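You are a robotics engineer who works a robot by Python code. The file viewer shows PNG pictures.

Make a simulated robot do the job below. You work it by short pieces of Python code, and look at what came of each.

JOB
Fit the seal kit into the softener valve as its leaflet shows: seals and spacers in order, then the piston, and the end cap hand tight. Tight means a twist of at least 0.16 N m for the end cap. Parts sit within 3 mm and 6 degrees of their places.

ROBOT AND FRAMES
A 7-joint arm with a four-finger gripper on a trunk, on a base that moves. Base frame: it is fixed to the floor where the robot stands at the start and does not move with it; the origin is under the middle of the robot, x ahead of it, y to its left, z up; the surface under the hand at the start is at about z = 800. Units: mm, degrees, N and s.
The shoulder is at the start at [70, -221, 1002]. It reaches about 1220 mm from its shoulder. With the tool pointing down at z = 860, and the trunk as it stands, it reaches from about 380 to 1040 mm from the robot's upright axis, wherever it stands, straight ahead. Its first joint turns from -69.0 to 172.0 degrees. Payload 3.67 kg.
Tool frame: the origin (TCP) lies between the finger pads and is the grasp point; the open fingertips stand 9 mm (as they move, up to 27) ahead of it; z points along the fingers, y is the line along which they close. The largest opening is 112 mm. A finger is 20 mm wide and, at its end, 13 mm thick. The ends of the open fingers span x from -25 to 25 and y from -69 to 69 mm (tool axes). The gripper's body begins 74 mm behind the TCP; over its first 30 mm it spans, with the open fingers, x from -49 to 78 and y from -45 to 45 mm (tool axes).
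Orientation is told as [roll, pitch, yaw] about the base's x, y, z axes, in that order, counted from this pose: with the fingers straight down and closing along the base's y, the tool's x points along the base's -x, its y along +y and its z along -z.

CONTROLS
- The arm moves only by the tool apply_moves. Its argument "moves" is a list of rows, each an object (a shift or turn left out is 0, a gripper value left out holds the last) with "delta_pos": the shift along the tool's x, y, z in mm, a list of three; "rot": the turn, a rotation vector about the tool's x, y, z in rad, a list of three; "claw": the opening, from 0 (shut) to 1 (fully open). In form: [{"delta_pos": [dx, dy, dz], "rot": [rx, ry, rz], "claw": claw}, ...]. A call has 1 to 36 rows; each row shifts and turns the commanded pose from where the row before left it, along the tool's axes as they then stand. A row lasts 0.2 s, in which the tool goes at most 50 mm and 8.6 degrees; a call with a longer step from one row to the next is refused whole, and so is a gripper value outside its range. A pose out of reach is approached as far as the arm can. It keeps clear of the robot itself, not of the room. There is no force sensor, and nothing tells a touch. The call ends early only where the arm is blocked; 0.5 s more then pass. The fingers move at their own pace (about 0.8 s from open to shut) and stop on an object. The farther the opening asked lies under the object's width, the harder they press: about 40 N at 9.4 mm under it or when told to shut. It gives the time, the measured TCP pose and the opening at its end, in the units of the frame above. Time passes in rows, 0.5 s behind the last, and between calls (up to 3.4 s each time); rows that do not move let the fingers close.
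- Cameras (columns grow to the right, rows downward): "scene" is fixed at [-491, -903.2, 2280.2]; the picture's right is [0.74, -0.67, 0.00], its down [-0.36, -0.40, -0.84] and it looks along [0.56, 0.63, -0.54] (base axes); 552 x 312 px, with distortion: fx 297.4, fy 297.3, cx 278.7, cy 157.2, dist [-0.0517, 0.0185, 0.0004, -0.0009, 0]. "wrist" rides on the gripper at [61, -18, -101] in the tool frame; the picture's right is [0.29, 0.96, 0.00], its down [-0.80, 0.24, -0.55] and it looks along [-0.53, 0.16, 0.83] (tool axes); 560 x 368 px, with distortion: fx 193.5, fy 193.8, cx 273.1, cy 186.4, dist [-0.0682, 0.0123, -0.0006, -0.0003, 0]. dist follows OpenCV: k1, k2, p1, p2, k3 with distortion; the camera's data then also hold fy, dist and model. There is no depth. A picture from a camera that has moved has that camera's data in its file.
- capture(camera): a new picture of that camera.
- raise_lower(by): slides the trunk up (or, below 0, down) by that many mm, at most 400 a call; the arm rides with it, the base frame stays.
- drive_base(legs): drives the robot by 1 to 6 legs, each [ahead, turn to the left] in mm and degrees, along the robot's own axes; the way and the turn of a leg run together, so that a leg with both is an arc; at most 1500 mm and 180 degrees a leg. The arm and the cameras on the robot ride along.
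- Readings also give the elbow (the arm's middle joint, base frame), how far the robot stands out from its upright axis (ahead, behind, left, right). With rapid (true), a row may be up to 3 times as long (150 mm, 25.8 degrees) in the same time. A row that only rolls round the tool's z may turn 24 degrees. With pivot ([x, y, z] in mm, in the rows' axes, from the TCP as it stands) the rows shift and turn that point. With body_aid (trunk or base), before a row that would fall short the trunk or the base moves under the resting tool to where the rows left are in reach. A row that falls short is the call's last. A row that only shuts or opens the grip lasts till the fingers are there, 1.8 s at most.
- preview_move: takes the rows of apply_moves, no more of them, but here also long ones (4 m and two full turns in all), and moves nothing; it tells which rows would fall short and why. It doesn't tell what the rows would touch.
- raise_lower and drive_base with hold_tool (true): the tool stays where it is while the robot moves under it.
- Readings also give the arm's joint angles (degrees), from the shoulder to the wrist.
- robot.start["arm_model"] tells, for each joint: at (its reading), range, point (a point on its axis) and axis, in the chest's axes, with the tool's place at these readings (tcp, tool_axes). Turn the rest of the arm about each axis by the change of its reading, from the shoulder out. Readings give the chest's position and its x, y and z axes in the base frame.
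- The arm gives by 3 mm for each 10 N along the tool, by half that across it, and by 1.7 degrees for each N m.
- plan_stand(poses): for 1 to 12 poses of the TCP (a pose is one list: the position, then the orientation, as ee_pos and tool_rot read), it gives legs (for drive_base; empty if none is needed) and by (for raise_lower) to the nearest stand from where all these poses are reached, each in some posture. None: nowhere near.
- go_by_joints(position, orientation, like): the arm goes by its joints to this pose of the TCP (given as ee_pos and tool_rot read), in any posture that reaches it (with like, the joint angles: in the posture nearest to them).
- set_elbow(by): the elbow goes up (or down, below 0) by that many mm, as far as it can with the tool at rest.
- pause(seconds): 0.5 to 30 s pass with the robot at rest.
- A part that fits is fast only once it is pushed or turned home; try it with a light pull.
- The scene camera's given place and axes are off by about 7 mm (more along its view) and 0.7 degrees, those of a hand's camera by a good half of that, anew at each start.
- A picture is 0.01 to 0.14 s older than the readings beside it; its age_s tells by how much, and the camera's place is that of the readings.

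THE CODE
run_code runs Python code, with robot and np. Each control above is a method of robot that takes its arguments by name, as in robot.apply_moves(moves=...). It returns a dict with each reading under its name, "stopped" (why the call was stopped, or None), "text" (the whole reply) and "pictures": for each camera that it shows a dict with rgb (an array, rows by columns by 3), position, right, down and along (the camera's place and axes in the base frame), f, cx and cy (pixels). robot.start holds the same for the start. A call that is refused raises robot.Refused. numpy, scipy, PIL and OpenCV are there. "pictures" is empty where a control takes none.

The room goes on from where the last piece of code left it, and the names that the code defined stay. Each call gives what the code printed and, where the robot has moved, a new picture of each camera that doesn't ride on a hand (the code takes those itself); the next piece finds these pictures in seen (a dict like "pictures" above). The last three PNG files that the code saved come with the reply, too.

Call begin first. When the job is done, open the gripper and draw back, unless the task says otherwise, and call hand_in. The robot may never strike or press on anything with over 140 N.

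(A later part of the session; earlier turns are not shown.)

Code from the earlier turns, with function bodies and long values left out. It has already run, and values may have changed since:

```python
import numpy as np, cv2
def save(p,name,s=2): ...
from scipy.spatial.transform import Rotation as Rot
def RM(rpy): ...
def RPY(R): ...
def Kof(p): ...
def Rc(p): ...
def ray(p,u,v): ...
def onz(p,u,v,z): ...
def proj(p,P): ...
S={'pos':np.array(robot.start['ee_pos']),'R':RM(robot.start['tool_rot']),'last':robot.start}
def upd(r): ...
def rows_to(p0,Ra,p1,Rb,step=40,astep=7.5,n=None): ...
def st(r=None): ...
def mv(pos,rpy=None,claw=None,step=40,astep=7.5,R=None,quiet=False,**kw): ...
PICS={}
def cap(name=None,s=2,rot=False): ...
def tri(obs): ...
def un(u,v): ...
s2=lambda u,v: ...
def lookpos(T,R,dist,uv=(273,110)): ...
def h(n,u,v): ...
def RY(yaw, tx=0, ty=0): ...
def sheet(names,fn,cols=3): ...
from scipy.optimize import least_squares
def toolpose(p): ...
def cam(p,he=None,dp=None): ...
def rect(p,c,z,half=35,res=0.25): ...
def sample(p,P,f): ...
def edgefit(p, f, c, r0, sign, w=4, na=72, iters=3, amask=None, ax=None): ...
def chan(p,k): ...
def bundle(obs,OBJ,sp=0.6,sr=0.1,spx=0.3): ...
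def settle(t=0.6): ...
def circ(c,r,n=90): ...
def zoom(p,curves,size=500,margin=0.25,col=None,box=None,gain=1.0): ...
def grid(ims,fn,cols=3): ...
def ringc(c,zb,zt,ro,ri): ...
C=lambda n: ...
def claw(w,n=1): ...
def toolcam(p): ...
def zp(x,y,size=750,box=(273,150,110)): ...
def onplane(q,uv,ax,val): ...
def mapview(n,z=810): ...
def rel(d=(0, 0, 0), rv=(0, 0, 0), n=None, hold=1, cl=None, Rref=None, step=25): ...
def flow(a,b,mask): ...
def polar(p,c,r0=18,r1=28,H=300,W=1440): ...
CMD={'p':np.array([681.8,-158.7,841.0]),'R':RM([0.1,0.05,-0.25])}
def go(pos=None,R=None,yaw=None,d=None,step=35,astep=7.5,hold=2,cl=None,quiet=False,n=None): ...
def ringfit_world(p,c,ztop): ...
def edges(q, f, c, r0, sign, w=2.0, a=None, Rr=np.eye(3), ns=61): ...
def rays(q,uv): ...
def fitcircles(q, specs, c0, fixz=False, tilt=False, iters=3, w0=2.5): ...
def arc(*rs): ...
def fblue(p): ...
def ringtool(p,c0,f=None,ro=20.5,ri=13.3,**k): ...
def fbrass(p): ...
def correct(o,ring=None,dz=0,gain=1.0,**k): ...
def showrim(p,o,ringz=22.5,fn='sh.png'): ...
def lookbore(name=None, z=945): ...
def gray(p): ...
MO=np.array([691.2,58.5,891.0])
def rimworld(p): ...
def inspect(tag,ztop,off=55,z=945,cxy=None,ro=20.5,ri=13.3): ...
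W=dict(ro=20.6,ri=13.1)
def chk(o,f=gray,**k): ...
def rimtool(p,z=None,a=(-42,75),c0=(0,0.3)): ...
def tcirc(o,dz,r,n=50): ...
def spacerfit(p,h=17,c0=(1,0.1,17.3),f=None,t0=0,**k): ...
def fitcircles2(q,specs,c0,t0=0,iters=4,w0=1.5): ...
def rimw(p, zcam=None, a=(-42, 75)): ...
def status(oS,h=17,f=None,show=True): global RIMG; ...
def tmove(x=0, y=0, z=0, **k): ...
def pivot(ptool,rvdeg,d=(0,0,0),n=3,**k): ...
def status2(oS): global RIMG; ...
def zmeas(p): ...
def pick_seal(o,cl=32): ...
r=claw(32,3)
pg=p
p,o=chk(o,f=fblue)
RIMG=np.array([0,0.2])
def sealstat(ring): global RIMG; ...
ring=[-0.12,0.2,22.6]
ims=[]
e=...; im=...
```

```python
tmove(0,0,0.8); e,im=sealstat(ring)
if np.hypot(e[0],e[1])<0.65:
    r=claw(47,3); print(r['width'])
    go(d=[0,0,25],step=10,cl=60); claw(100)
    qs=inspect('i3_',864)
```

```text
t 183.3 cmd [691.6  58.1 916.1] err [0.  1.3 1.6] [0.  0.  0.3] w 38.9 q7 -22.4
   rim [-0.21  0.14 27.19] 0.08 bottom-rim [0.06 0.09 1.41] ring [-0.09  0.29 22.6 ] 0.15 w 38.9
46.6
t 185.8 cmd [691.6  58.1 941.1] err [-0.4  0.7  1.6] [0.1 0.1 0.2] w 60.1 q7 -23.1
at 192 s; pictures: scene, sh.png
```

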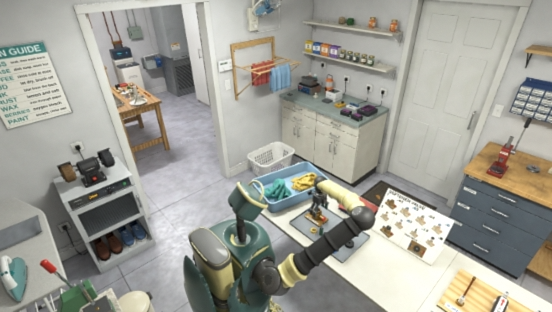

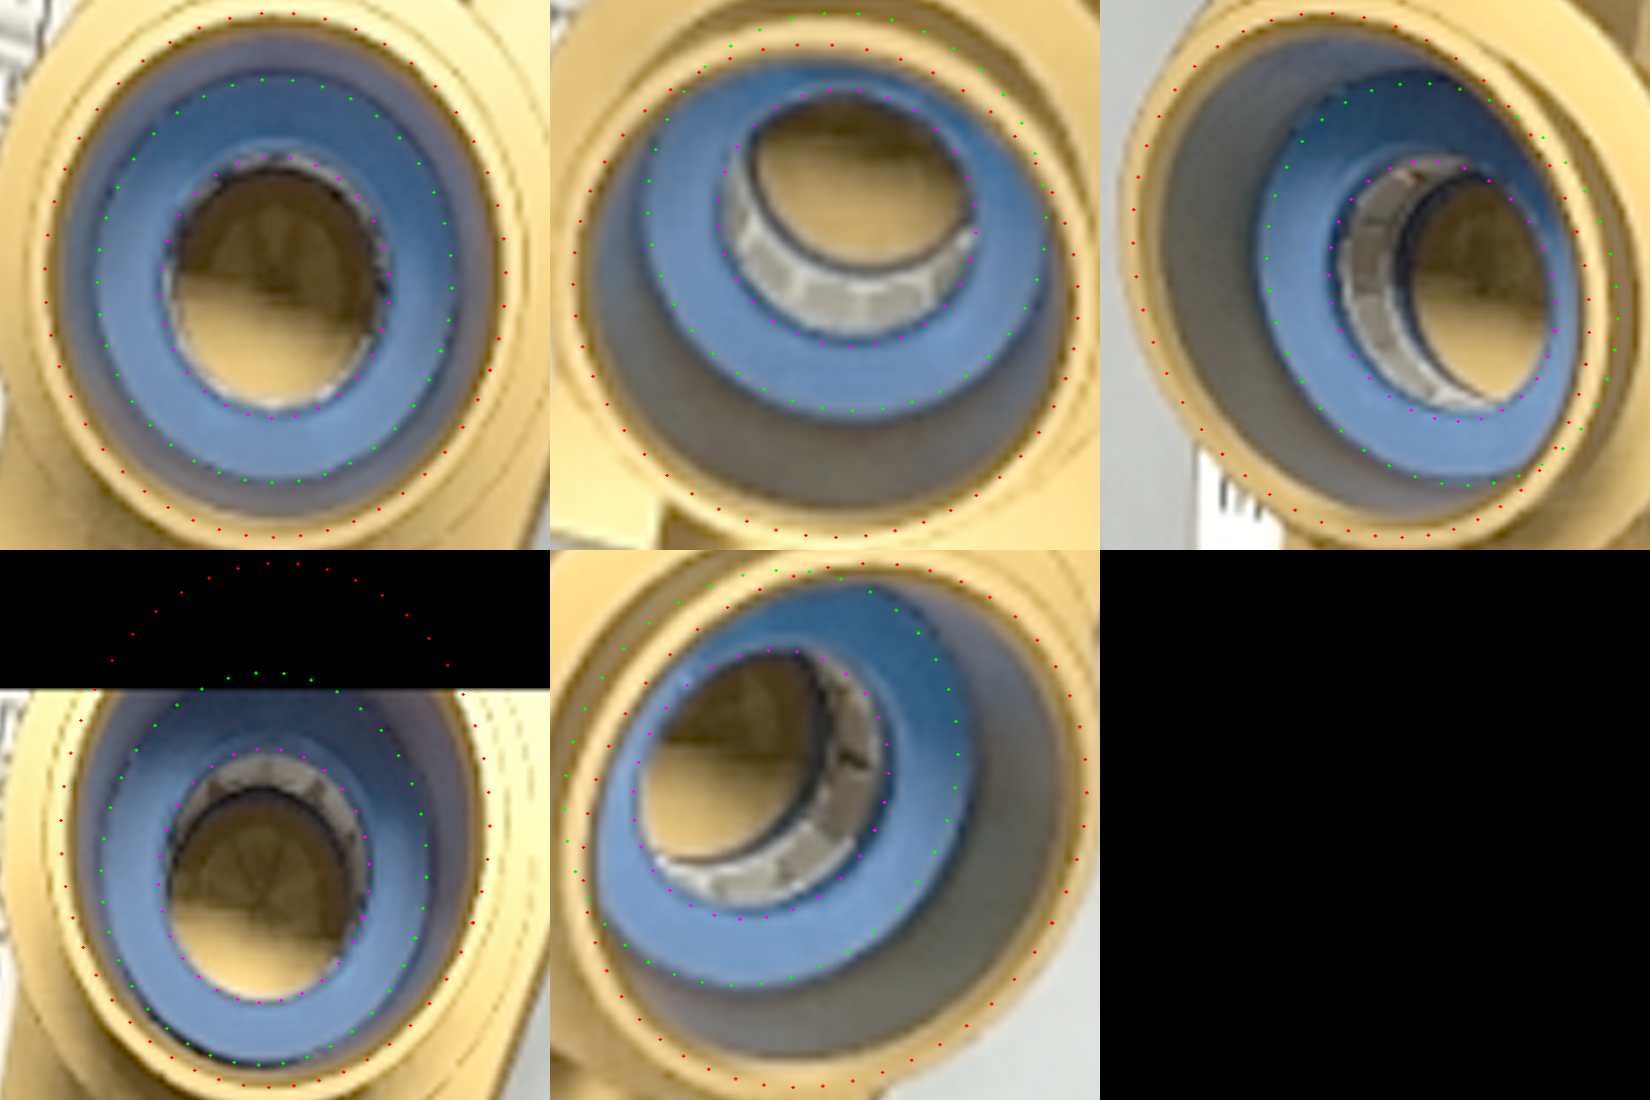

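```python
def getqs(tag,ids=(0,1,2,4)):
    out=[]
    for i in ids:
        p=PICS[tag+str(i)]; q=cam(p); f=fbrass(p)
        A=arc((0,360))
        o=fitcircles(q,[(f,22.7,1,0,A)],MO,fixz=True,w0=2.5)
        q['position']=q['position']-(o[0]-MO); out.append(q)
    return out
def visible(q,P):
    o=q['position']; s=(MO[2]-1.5-P[:,2])/(o[2]-P[:,2]); X=P+(o-P)*s[:,None]
    return np.hypot(X[:,0]-MO[0],X[:,1]-MO[1])<20.3
def stackfit(tag,z0,fn,tilt=True,ro=20.5,ri=13.3,sg=(-1,1)):
    qs=getqs(tag); x=np.array([MO[0],MO[1],z0,0,0,0.])
    for it in range(4):
        Rr=Rot.from_rotvec([x[3],x[4],0]).as_matrix();E=[]
        for q in qs:
            f=fn(q)
            for r,s_ in ((ro,sg[0]),):
                A=arc((0,360)); P=x[:3]+np.c_[np.cos(A),np.sin(A),0*A]*r; A=A[visible(q,P)]
                uv,gm,aa=edges(q,f,x[:3],r+x[5],s_,w=1.8 if it==0 else 1.2,a=A,Rr=Rr)
                k=gm>0.5*np.median(gm); E.append((q['position'],rays(q,uv[k]),r))
        def res(xx):
            n=Rot.from_rotvec([xx[3],xx[4],0]).as_matrix()[:,2];out=[]
            for o,d,r in E:
                c=xx[:3]; P=o+d*(((c-o)@n)/(d@n))[:,None]; out.append(np.linalg.norm(P-c,axis=1)-r-xx[5])
            return np.r_[np.concatenate(out),xx[3:5]*(0.01 if tilt else 1000)]
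        s=least_squares(res,x,loss='cauchy',f_scale=0.25); x=s.x
    print(tag,'centre',x[:3].round(1),'tilt',np.degrees(x[3:5]).round(1),'dr',x[5].round(2),'res',np.median(abs(s.fun)).round(2))
    return x,qs
fB=lambda q:np.log(q['rgb'][...,2].astype(float)+8)
for tag,z in(('i1_',840.5),('i2_',858),('i3_',865)):
    for tl in(False,True): stackfit(tag,z,fB,tl)
```

```text
i1_ centre [691.6  57.8 843.3] tilt [-0.  0.] dr -0.94 res 0.14
i1_ centre [691.6  58.2 841.3] tilt [-8.1 -0.1] dr -0.56 res 0.14
i2_ centre [691.3  58.5 859.5] tilt [-0. -0.] dr -0.13 res 0.09
i2_ centre [691.3  58.6 859.2] tilt [-1.8 -0.2] dr -0.08 res 0.09
i3_ centre [691.3  58.8 868.1] tilt [-0. -0.] dr -0.44 res 0.13
i3_ centre [691.2  58.9 868. ] tilt [-0.6 -1.5] dr -0.43 res 0.12
at 192 s; pictures: none, as the robot has not moved
```

```python
go([640,0,960],cl=50)
go([593.2,-6.6,945]); go([593.2,-6.6,880],step=20); go([593.2,-6.6,852],step=10)
def fyel(p): im=p['rgb'].astype(float); return im[...,0]+im[...,1]-1.2*im[...,2]
p=cap('w'); o=ringtool(p,[0,0,36],f=fyel(p),**W); print(o,zmeas(p))
oS=spacerfit(p,h=12,c0=o[0],f=fyel(p)); print(oS)
grid([zoom(toolcam(p),[],size=700,box=(270,155,45)),zoom(toolcam(p),ringc(o[0],o[0][2]+12,o[0][2],20.5,13.3),size=700,box=(270,155,45))],'sh.png',2)
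```

```text
t 192.6 cmd [640.   0. 960.] err [0.6 0.4 1.2] [0.1 0.  0.1] w 49.9 q7 -21.4
t 193.6 cmd [593.2  -6.6 945. ] err [1.  1.2 0.2] [ 0.1 -0.1  0.3] w 49.9 q7 -17.0
t 195.0 cmd [593.2  -6.6 880. ] err [0.8 0.  1.6] [0.1 0.  0.1] w 49.9 q7 -14.4
t 196.0 cmd [593.2  -6.6 852. ] err [0.6 0.3 2.2] [0.1 0.  0.2] w 49.9 q7 -13.5
(array([ 1.07266304, -0.82207531, 34.69965933]), array([0., 0.]), 0.20303774750838866, 200) 853.6831505847401
(array([ 0.84508416, -0.85093147, 34.93093046]), array([-0.42181685, -1.46855381]), 0.17539782615262656, 240)
at 196 s; pictures: scene, w.png, sh.png
```

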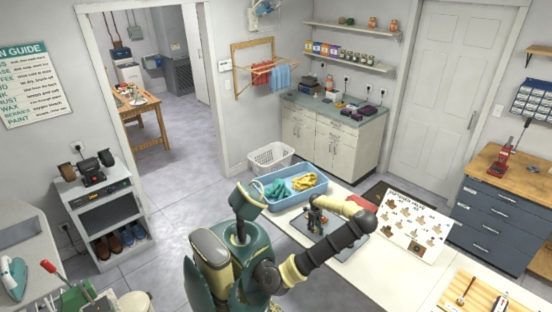

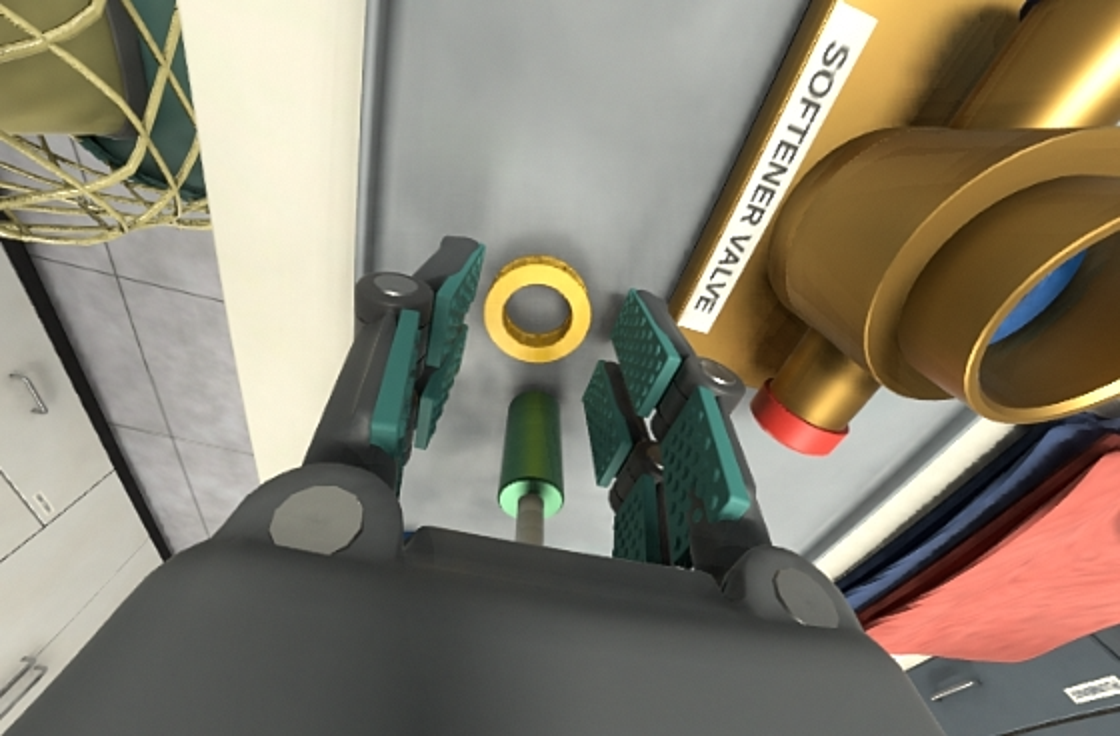

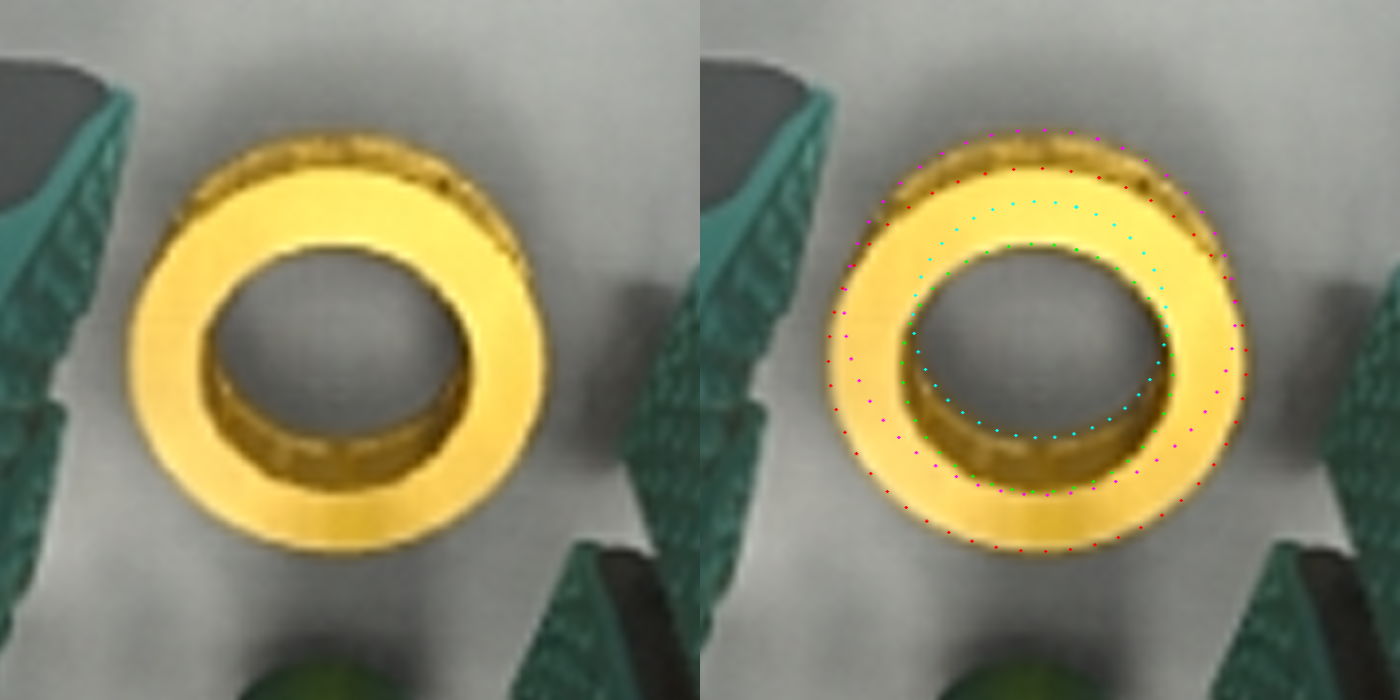

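```python
o=ringtool(p,[0,0,36],f=fyel(p),fixz=True,**W)
correct(o,dz=-10,gain=0.8); p,o=chk(([0,0.2,26],),f=fyel,**W); print(zmeas(p))
correct(o,dz=835.3-CMD['p'][2],gain=0.5); p,o=chk(([0,0.2,19.5],),f=fyel,**W); print(zmeas(p))
claw(44); r=claw(31,3); p,o=chk(o,f=fyel,**W); pg=p; print(zmeas(p))
go(d=[0,0,4],step=2); p,o=chk(o,f=fyel,**W)
go(d=[-5,8,0]); p,o=chk(o,f=fyel,**W)
go(d=[0,0,12],step=4); p,o=chk(o,f=fyel,**W)
oS=spacerfit(p,h=12,c0=o[0],f=fyel(p)); print(oS)
grid([zoom(toolcam(x),[],size=550,box=(270,165,45)) for x in(pg,p)],'sh.png',2)
```

```text
t 197.1 cmd [592.4  -6.2 842. ] err [0.4 0.9 1.6] [0.2 0.  0.2] w 49.9 q7 -12.9
   ring [ 0.5   0.24 25.36] 0.19 w 49.9
843.304336494986
t 198.0 cmd [592.4  -6.  835.3] err [1.3 0.1 0.3] [0.2 0.  0.2] w 49.9 q7 -12.6
   ring [ 0.72  0.3  18.07] 0.21 w 49.9
835.4985351974705
   ring [ 0.62  0.1  18.52] 0.2 w 39.2
836.7189115425556
t 200.9 cmd [592.4  -6.  839.3] err [ 0.5 -0.3  0.1] [0.3 0.  0.2] w 39.2 q7 -12.8
   ring [ 0.59  0.13 18.55] 0.19 w 39.2
t 201.7 cmd [587.4   2.  839.3] err [ 2.1 -0.6  0.7] [0.3 0.1 0.2] w 39.2 q7 -11.9
   ring [ 0.63  0.14 18.48] 0.2 w 39.2
t 203.0 cmd [587.4   2.  851.3] err [1.4 0.3 1.5] [0.3 0.1 0.2] w 38.9 q7 -12.4
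   ring [ 0.68  0.13 18.38] 0.21 w 38.9
(array([ 0.53677991,  0.05007329, 18.36086046]), array([ 0.10012611, -1.47496405]), 0.1532507073924787, 240)
at 203 s; pictures: scene, sh.png
```

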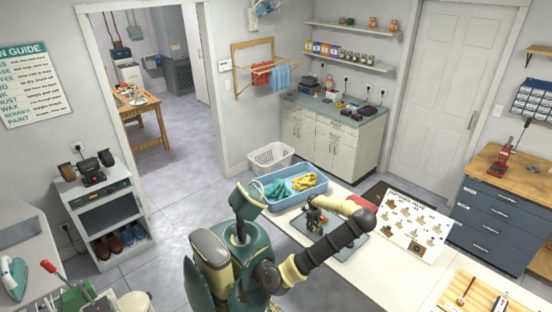

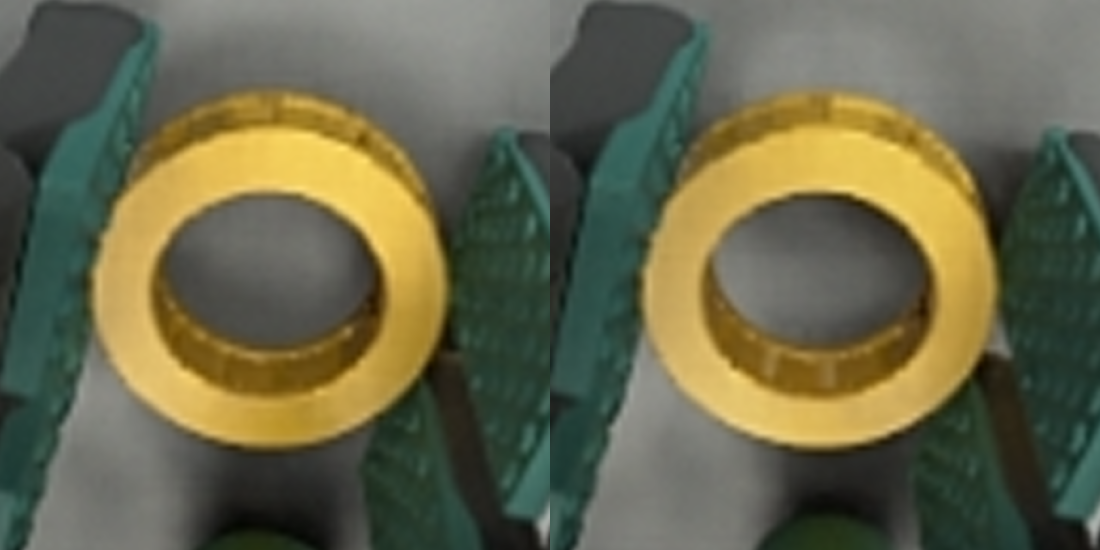

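```python
o=ringtool(p,[0,0.2,19.5],f=fyel(p),fixz=True,**W); print(o); ring=o[0]
go([587.4,2,958],step=14); go([691.6,58.2,958],step=16); go([691.6,58.2,929],step=8)
RIMG=np.array([0,0.2])
def sealstat(ring,h=6,f=fblue,**k):
    global RIMG
    p=cap(); o,Rl,q2=rimw(p); RIMG=o[0][:2]
    oR=ringtool(p,ring,f=f(p),fixz=True,**k); b=Rl@(np.array(ring)+[0,0,h])
    e=b-o[0]; print('   rim',o[0].round(2),round(o[2],2),'bottom-rim',e.round(2),'ring',oR[0].round(2),round(oR[2],2),'w',S['last']['width'])
    return e,zoom(q2,[circ(o[0],22.7,40)],size=550,box=(270,155,50))
YK=dict(h=11.8,f=fyel,**W); ims=[]
e,im=sealstat(ring,**YK); ims.append(im)
tmove(-0.7*e[0],-0.7*e[1],3); e,im=sealstat(ring,**YK); ims.append(im)
tmove(-0.6*e[0],-0.6*e[1],min(2.2,-e[2]-1.3)); e,im=sealstat(ring,**YK); ims.append(im)
grid(ims,'sh.png')
```

```text
(array([ 0.06296756,  0.4480163 , 19.5       ]), array([0., 0.]), 0.19025167182363667, 200)
t 205.1 cmd [587.4   2.  958. ] err [ 0.1 -0.4  1.7] [0.1 0.1 0.2] w 38.9 q7 -16.8
t 207.3 cmd [691.6  58.2 958. ] err [-1.   0.  -0.3] [0.2 0.  0.1] w 38.9 q7 -23.5
t 208.5 cmd [691.6  58.2 929. ] err [ 0.2 -0.5  0.3] [0.2 0.  0.1] w 38.9 q7 -22.7
   rim [ 0.62 -0.1  38.62] 0.15 bottom-rim [-0.43  0.53 -7.32] ring [1.00e-02 3.50e-01 1.95e+01] 0.23 w 38.9
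t 209.4 cmd [691.2  58.5 926. ] err [-1.2  1.1  0.8] [0.1 0.  0.1] w 38.9 q7 -22.5
   rim [-0.04  1.02 36.12] 0.11 bottom-rim [ 0.23 -0.6  -4.82] ring [1.00e-02 3.90e-01 1.95e+01] 0.24 w 38.9
t 210.5 cmd [691.6  58.4 923.8] err [0.1 0.7 0.8] [0.2 0.  0.1] w 38.9 q7 -22.5
   rim [1.100e-01 2.000e-02 3.353e+01] 0.13 bottom-rim [ 0.03  0.42 -2.23] ring [-1.00e-02  3.70e-01  1.95e+01] 0.23 w 38.9
at 210 s; pictures: scene, sh.png
```

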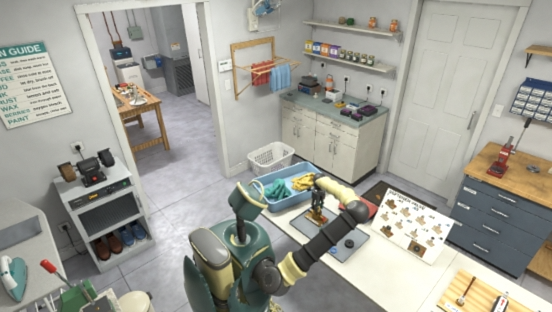

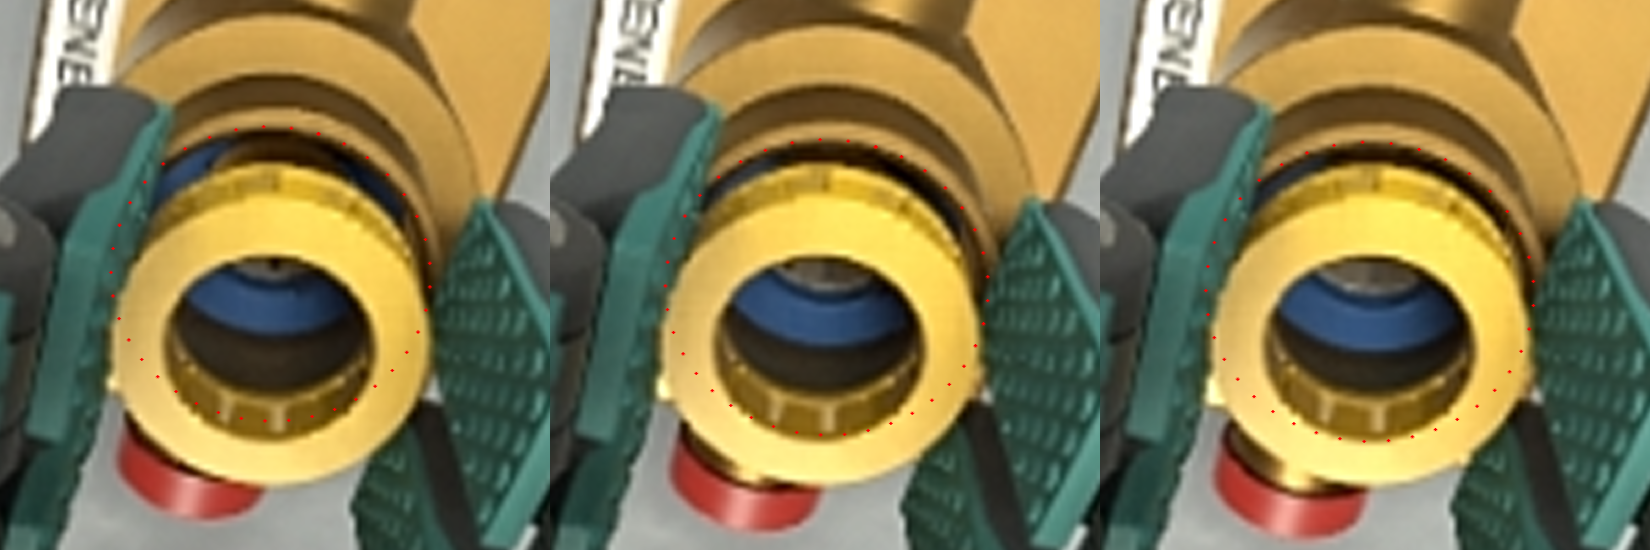

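```python
ims=[]; ref=cap()
def ringmoved(a,b):
    return float(np.abs(gray(a)[140:190,250:290]-gray(b)[140:190,250:290]).mean())
for dz in [1.2,1.2,1.2,1.2,1.4,1.3]:
    tmove(-0.4*e[0],-0.4*e[1],dz); e,im=sealstat(ring,**YK); ims.append(im)
    p=cap(); oT=ringtool(p,ring,f=fyel(p),fixz=True,tilt=True,**W); print('     tilt',oT[1].round(1))
    if len(ims)==1: t0=oT[1]
    if np.hypot(e[0],e[1])>0.95 or np.abs(oT[1]-t0).max()>1.5: print('off'); break
grid(ims,'sh.png')
```

```text
t 211.1 cmd [691.4  58.4 922.6] err [0.3 1.2 0.7] [0.1 0.  0.1] w 38.9 q7 -22.4
   rim [-0.39  0.56 32.22] 0.14 bottom-rim [ 0.53 -0.14 -0.92] ring [ 0.03  0.41 19.5 ] 0.26 w 38.9
     tilt [-0.8 -1.3]
t 211.8 cmd [691.5  58.1 921.4] err [-1.3  0.9  1.8] [0.2 0.  0.1] w 38.9 q7 -22.4
   rim [-0.18  0.41 31.7 ] 0.16 bottom-rim [ 0.34  0.01 -0.4 ] ring [ 0.03  0.37 19.5 ] 0.23 w 38.9
     tilt [-0.8 -1.3]
t 212.5 cmd [691.5  58.  920.2] err [ 0.8 -0.2  0. ] [0.2 0.1 0.1] w 38.9 q7 -22.4
   rim [ 0.32 -0.05 29.54] 0.14 bottom-rim [-0.19  0.48  1.76] ring [ 0.03  0.39 19.5 ] 0.24 w 38.9
     tilt [-0.6 -1.6]
t 213.2 cmd [691.3  58.1 919. ] err [-1.   1.8  1.8] [0.2 0.  0.1] w 38.9 q7 -22.3
   rim [-0.18  0.59 28.86] 0.14 bottom-rim [ 0.33 -0.19  2.44] ring [ 0.02  0.4  19.5 ] 0.24 w 38.9
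     tilt [-1.3 -1.2]
t 213.9 cmd [691.4  58.  917.6] err [0.5 1.6 1. ] [0.1 0.  0.1] w 38.9 q7 -22.3
   rim [-0.04  0.49 28.08] 0.13 bottom-rim [ 0.16 -0.08  3.22] ring [1.00e-02 4.00e-01 1.95e+01] 0.22 w 38.9
     tilt [-1.5 -1.3]
t 214.6 cmd [691.4  57.9 916.3] err [0.5 1.7 2.3] [0.1 0.  0.1] w 38.9 q7 -22.3
   rim [-0.05  0.5  28.09] 0.13 bottom-rim [ 0.17 -0.09  3.21] ring [ 0.02  0.39 19.5 ] 0.23 w 38.9
     tilt [-1.2 -1.4]
at 215 s; pictures: scene, sh.png
```

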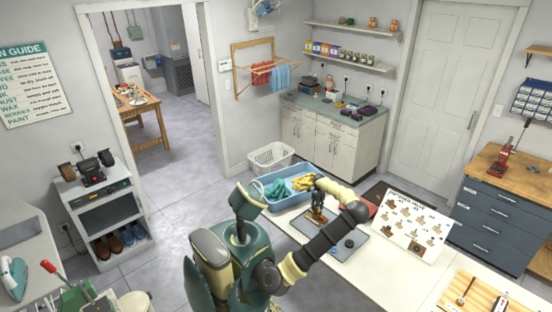

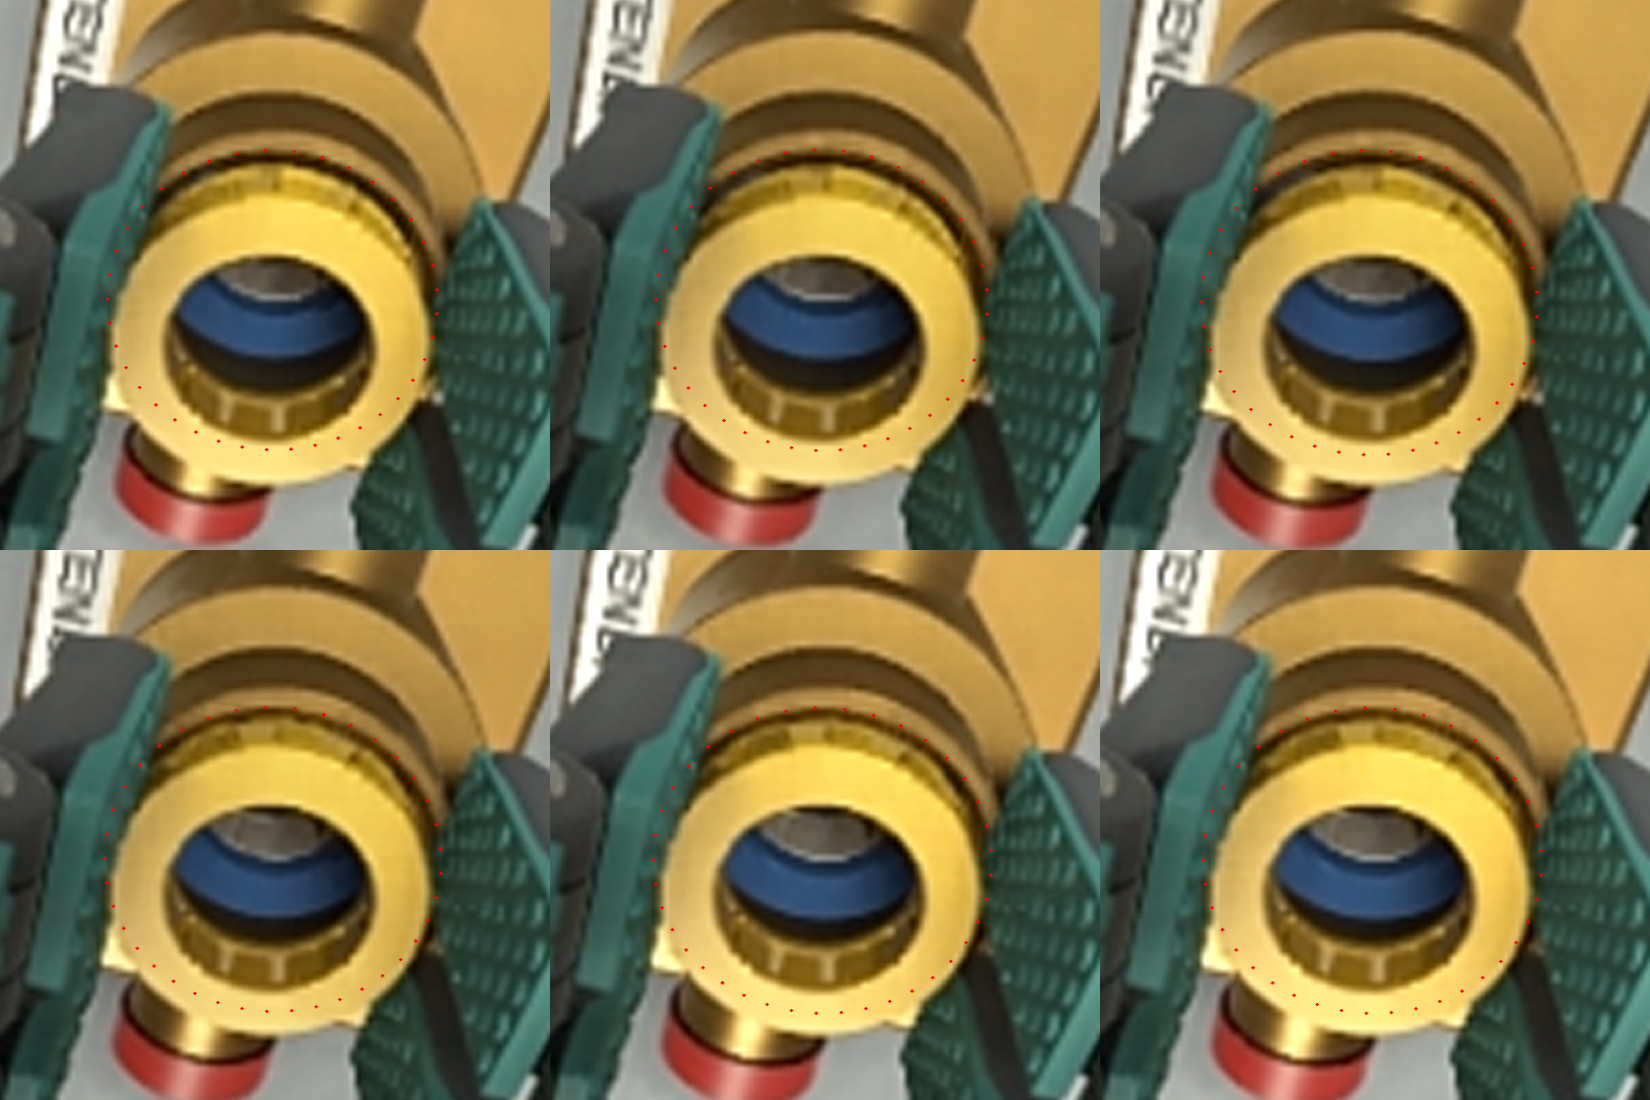

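```python
r=claw(47,3); print(r['width'])
go(d=[0,0,25],step=10,cl=60); claw(100)
qs=inspect('i4_',878)
for tl in(False,True): stackfit('i4_',878,lambda q:np.log(gray(q)+8),tl)
```

```text
46.7
t 216.9 cmd [691.4  57.9 941.3] err [0.2 1.3 0.3] [0.2 0.1 0.1] w 60.0 q7 -22.9
i4_ centre [691.3  58.8 880.7] tilt [-0. -0.] dr -0.25 res 0.09
i4_ centre [691.2  58.8 880.7] tilt [-0.6 -0.1] dr -0.24 res 0.09
at 223 s; pictures: scene, sh.png
```

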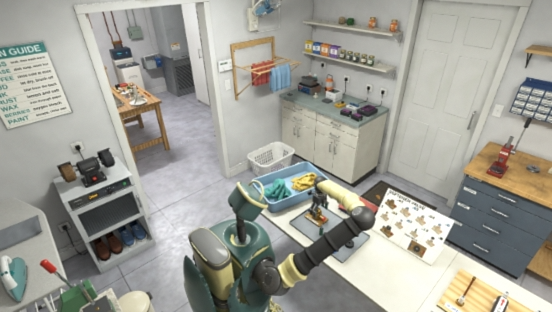

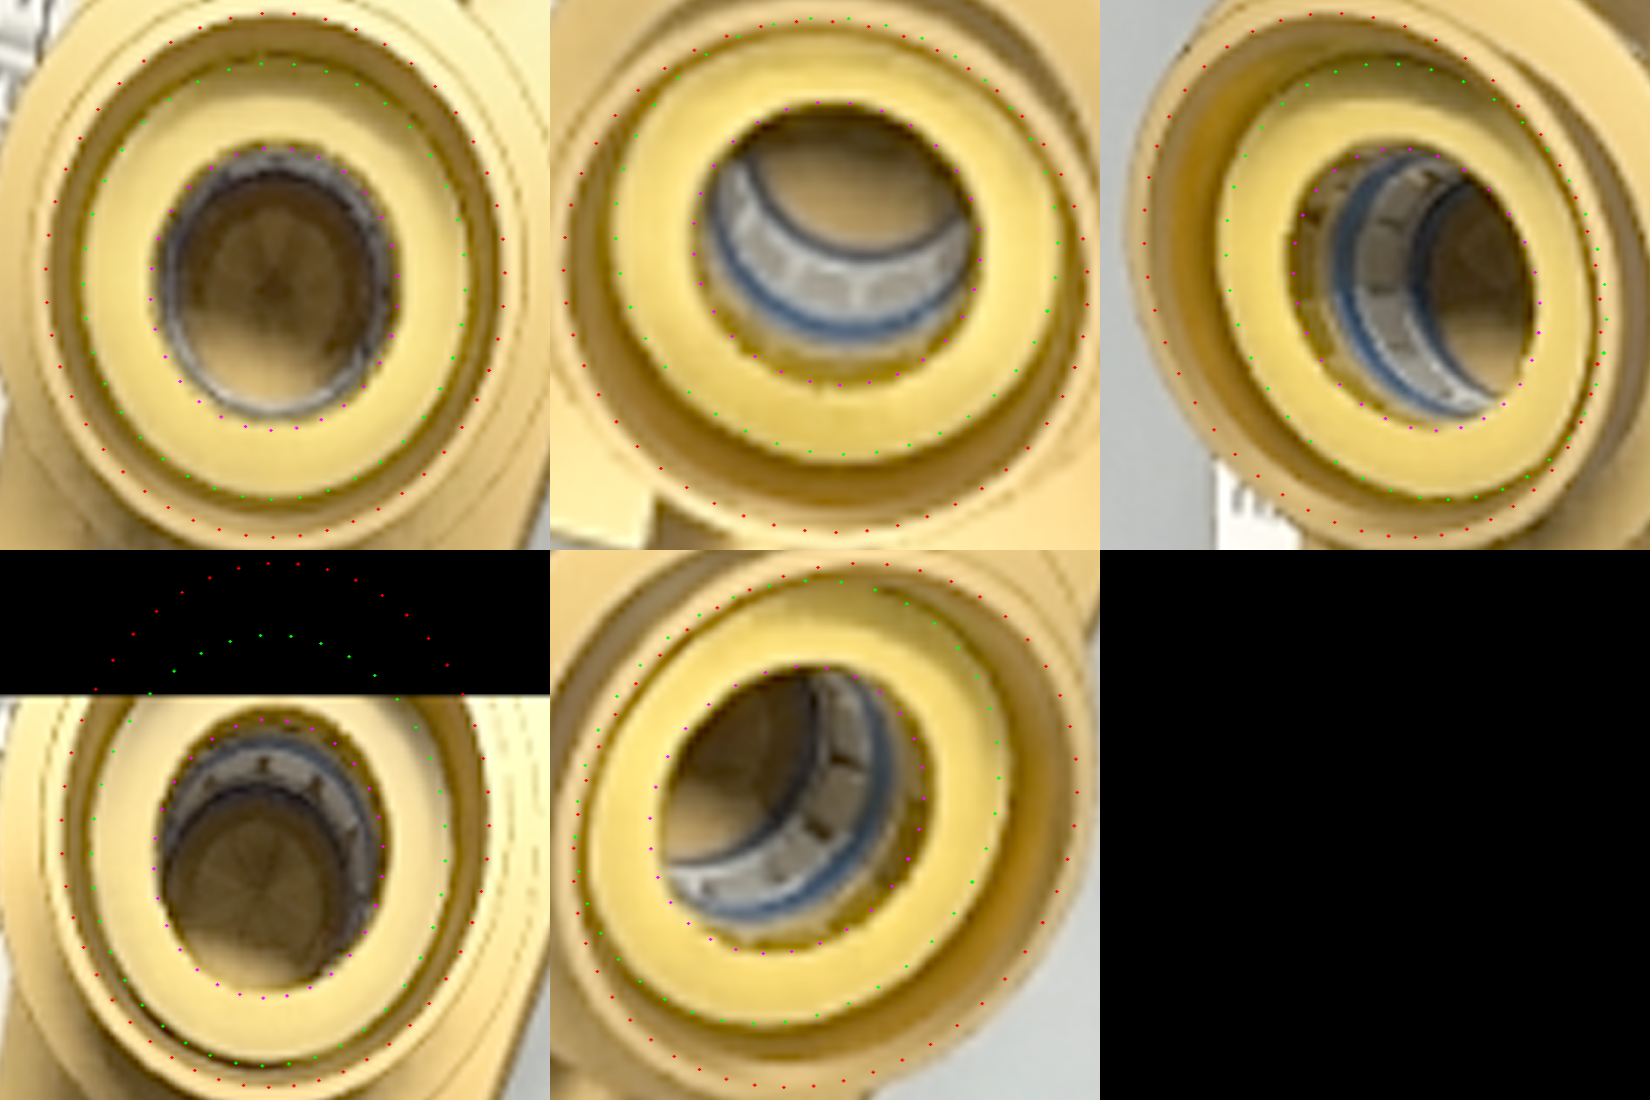

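```python
go([640,-100,965],cl=50)
go([563.3,-200.7,950],yaw=0); go([563.3,-200.7,880],step=20); go([563.3,-200.7,852],step=10)
p=cap('w'); o=ringtool(p,[0,0,41.5]); print(o,zmeas(p)); o=ringtool(p,[0,0,zmeas(p)-811],fixz=True); print(o)
im,X,Y=rect(cam(p),[555,-200],804,60,0.15); 
f=lambda x,y:(int((-(y+200))/0.15+im.shape[1]/2),int((-(x-555))/0.15+im.shape[0]/2))
for x in range(510,600,10): cv2.line(im,f(x,-140),f(x,-150),(255,0,0),1); cv2.putText(im,str(x),f(x,-150),0,0.5,(255,0,0),1)
grid([im],'sh.png',1)
```

```text
t 224.0 cmd [ 640. -100.  965.] err [ 0.   1.2 -0.4] [-0.1 -0.2  0.1] w 50.0 q7 -26.9
t 226.8 cmd [ 563.3 -200.7  950. ] err [0.4 1.  2.2] [ 0.1 -0.2  0.1] w 50.0 q7 -114.4
t 228.1 cmd [ 563.3 -200.7  880. ] err [ 1.4 -0.6  1.6] [ 0.1 -0.1  0. ] w 50.0 q7 -112.5
t 229.2 cmd [ 563.3 -200.7  852. ] err [1.4 0.1 1.2] [ 0.1 -0.1  0. ] w 50.0 q7 -111.8
(array([ 0.23021783,  0.67885233, 43.7160236 ]), array([0., 0.]), 0.16768892889863807, 200) 853.2945485091482
(array([ 0.74421135,  0.50845156, 42.29454851]), array([0., 0.]), 0.21503726998864892, 200)
at 229 s; pictures: scene, w.png, sh.png
```

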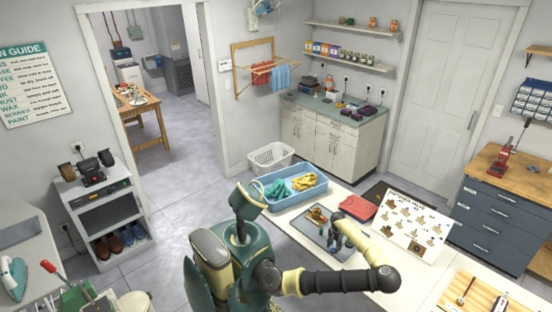

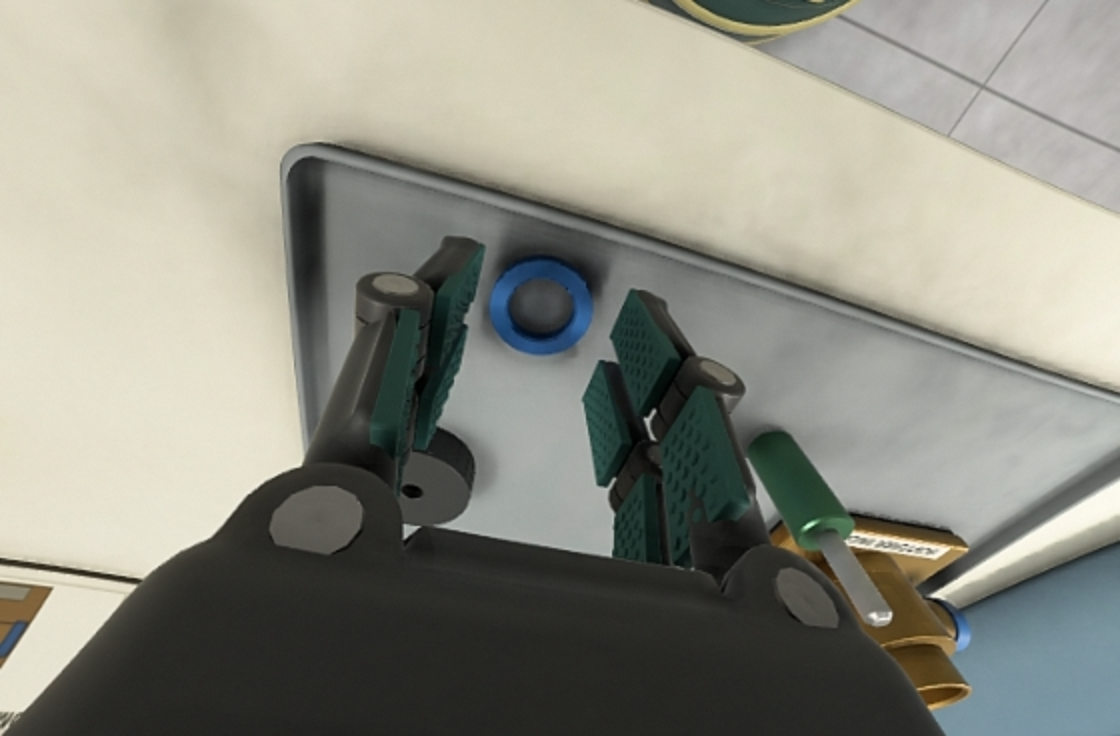

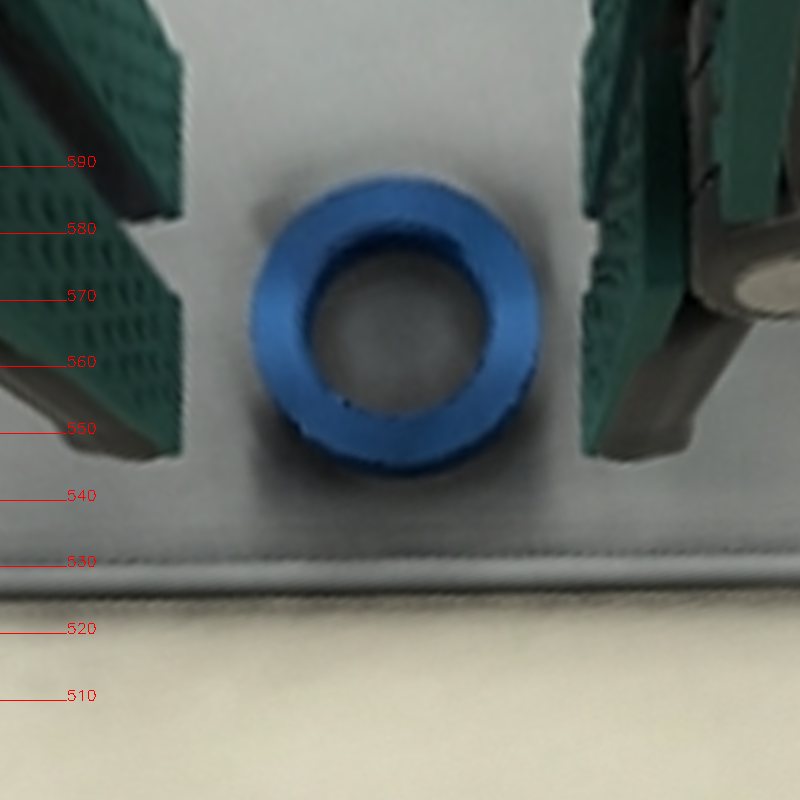

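```python
correct(o,dz=-8,gain=0.8); p,o=chk(([0,0.2,34],),f=fblue); print(zmeas(p))
correct(o,dz=837.5-CMD['p'][2],gain=0.5); p,o=chk(([0,0.2,27.5],),f=fblue); print(zmeas(p))
correct(o,dz=832.8-CMD['p'][2],gain=0.5); p,o=chk(([0,0.2,23],),f=fblue); print(zmeas(p), ringtool(p,[0,0,22.6],fixz=True))
grid([zoom(toolcam(p),ringc([0,0.2],29.6,22.6,20.5,13.3),size=650,box=(270,165,45),gain=1.3)],'sh.png',1)
```

```text
t 230.3 cmd [ 562.7 -200.5  844. ] err [ 0.8 -0.3  3.5] [ 0.1 -0.2  0. ] w 50.0 q7 -111.5
   ring [-0.3   0.11 36.3 ] 0.15 w 50.0
845.7415601599291
t 231.3 cmd [ 562.9 -200.6  837.5] err [1.4 1.3 0.9] [ 0.1 -0.1  0. ] w 50.0 q7 -111.3
   ring [-0.31  0.47 29.84] 0.13 w 50.0
838.4821733594956
t 232.2 cmd [ 563.  -200.5  832.8] err [1.3 1.6 1.5] [ 0.1 -0.1  0. ] w 50.0 q7 -111.2
   ring [5.000e-01 1.000e-02 2.404e+01] 0.13 w 50.0
834.3659864342983 (array([ 1.18641161, -0.23939721, 22.6       ]), array([0., 0.]), 0.1800826205069388, 200)
at 232 s; pictures: scene, sh.png
```

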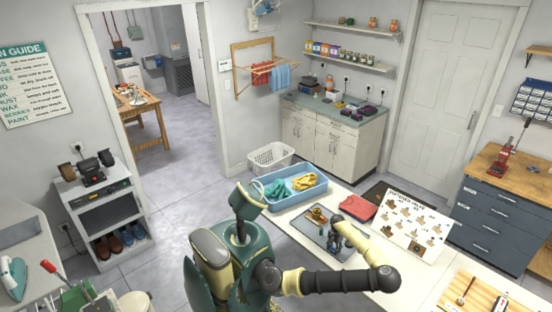

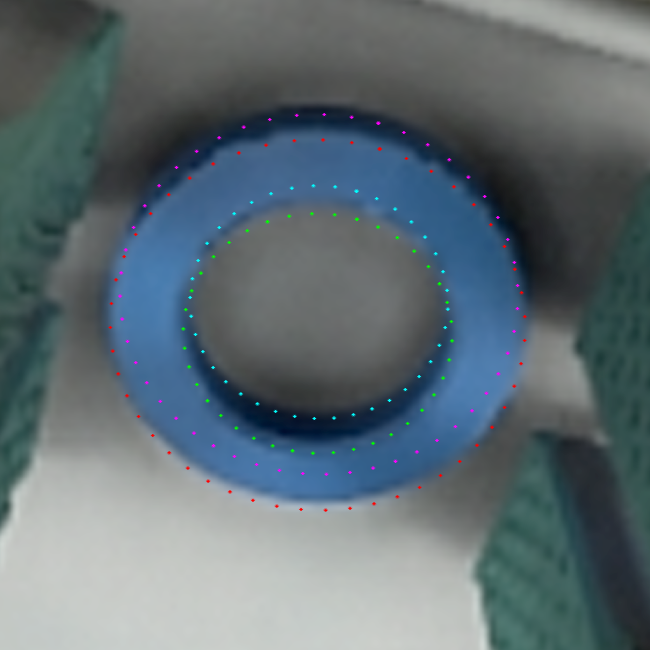

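```python
correct(o,dz=-1.0,gain=0.8); p,o=chk(([0,0.2,23],),f=fblue); print(zmeas(p))
claw(44); r=claw(32,3); p,o=chk(o,f=fblue); pg=p; zg=zmeas(p); print(zg)
go(d=[0,0,4],step=2); p,o=chk(o,f=fblue)
go(d=[12,0,0]); p,o=chk(o,f=fblue)
go(d=[0,0,12],step=4); p,o=chk(o,f=fblue)
grid([zoom(toolcam(x),[],size=550,box=(270,165,45),gain=1.3) for x in(pg,p)],'sh.png',2)
```

```text
t 232.9 cmd [ 562.6 -200.6  831.8] err [1.2 1.4 2. ] [ 0.1 -0.1  0. ] w 50.0 q7 -111.2
   ring [-0.2   0.13 23.75] 0.16 w 50.0
833.1248467678672
   ring [-1.15  0.47 23.64] 0.16 w 39.0
832.824625497239
t 235.8 cmd [ 562.6 -200.6  835.8] err [0.3 1.4 1.6] [ 0.2 -0.1  0. ] w 39.0 q7 -111.3
   ring [-1.28  0.56 23.97] 0.18 w 39.0
t 236.7 cmd [ 574.6 -200.6  835.8] err [0.4 0.5 1.9] [-0.2 -0.3 -0. ] w 39.0 q7 -112.1
   ring [-1.3   0.56 23.98] 0.18 w 39.0
t 238.0 cmd [ 574.6 -200.6  847.8] err [0.3 0.8 2.2] [-0.1 -0.3 -0. ] w 39.0 q7 -112.4
   ring [-2.04  0.54 26.06] 0.23 w 39.0
at 238 s; pictures: scene, sh.png
```

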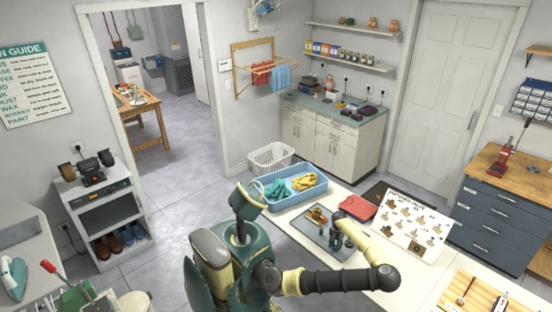

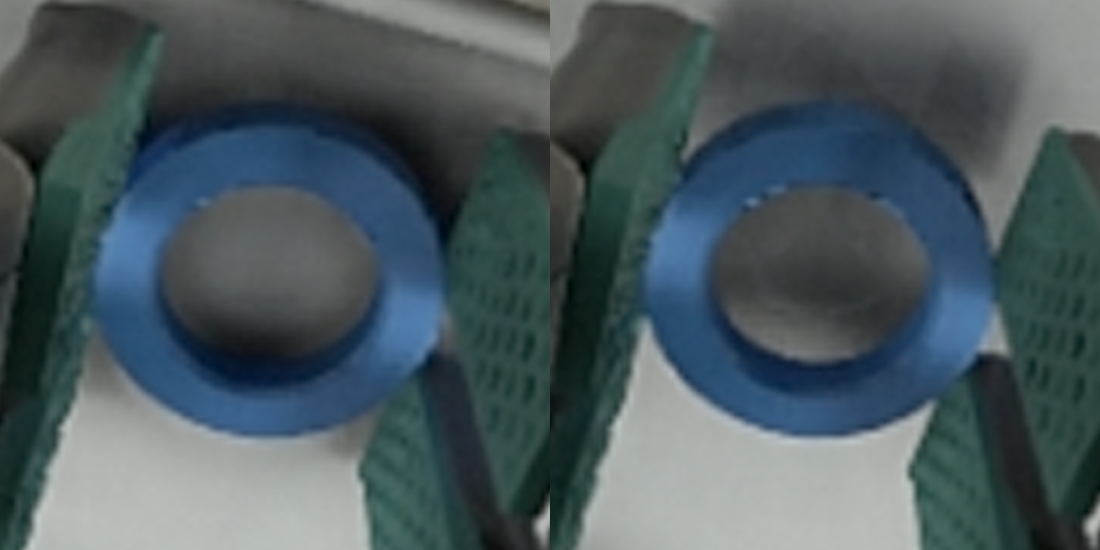

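```python
go([575,-200,958],step=14); go([691.6,58.2,958],yaw=-90,step=16,astep=5); go([691.6,58.2,926],step=8)
p=cap(); print(ringtool(p,[-0.5,0.2,22.3])); o=ringtool(p,[-0.5,0.2,22.3],fixz=True); print(o); ring=o[0]
RIMG=np.array([0,0.2]); BK=dict(h=7); ims=[]
e,im=sealstat(ring,**BK); ims.append(im)
tmove(-0.7*e[0],-0.7*e[1],2.5); e,im=sealstat(ring,**BK); ims.append(im)
tmove(-0.6*e[0],-0.6*e[1],min(2.0,-e[2]-1.3)); e,im=sealstat(ring,**BK); ims.append(im)
grid(ims,'sh.png')
```

```text
t 240.2 cmd [ 575. -200.  958.] err [0.1 0.7 1.7] [-0.1 -0.3 -0. ] w 39.0 q7 -115.3
t 244.3 cmd [691.6  58.2 958. ] err [-0.7  1.2  1.8] [-0.2 -0.1  0.2] w 39.0 q7 -24.8
t 245.5 cmd [691.6  58.2 926. ] err [-0.8  0.2  1.6] [-0.2 -0.1  0.3] w 39.0 q7 -23.9
(array([-0.09383269,  0.23449501, 21.77103353]), array([0., 0.]), 0.17645415718503532, 200)
(array([-0.35466705,  0.31844745, 22.3       ]), array([0., 0.]), 0.14773079999284544, 200)
   rim [-0.27  0.42 36.69] 0.1 bottom-rim [-0.08 -0.15 -7.39] ring [-0.35  0.32 22.3 ] 0.15 w 39.0
t 246.2 cmd [691.7  58.3 923.5] err [-0.4  0.7  1.8] [-0.2 -0.1  0.3] w 39.0 q7 -23.8
   rim [-0.04  0.1  34.52] 0.08 bottom-rim [-0.38  0.21 -5.22] ring [-0.35  0.29 22.3 ] 0.14 w 39.0
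t 246.9 cmd [691.6  58.5 921.5] err [0.  1.6 2. ] [-0.2 -0.1  0.3] w 39.0 q7 -23.7
   rim [-1.340e+00  2.000e-02  3.232e+01] 0.1 bottom-rim [ 0.98  0.2  -3.02] ring [-0.33  0.28 22.3 ] 0.16 w 39.0
at 247 s; pictures: scene, sh.png
```

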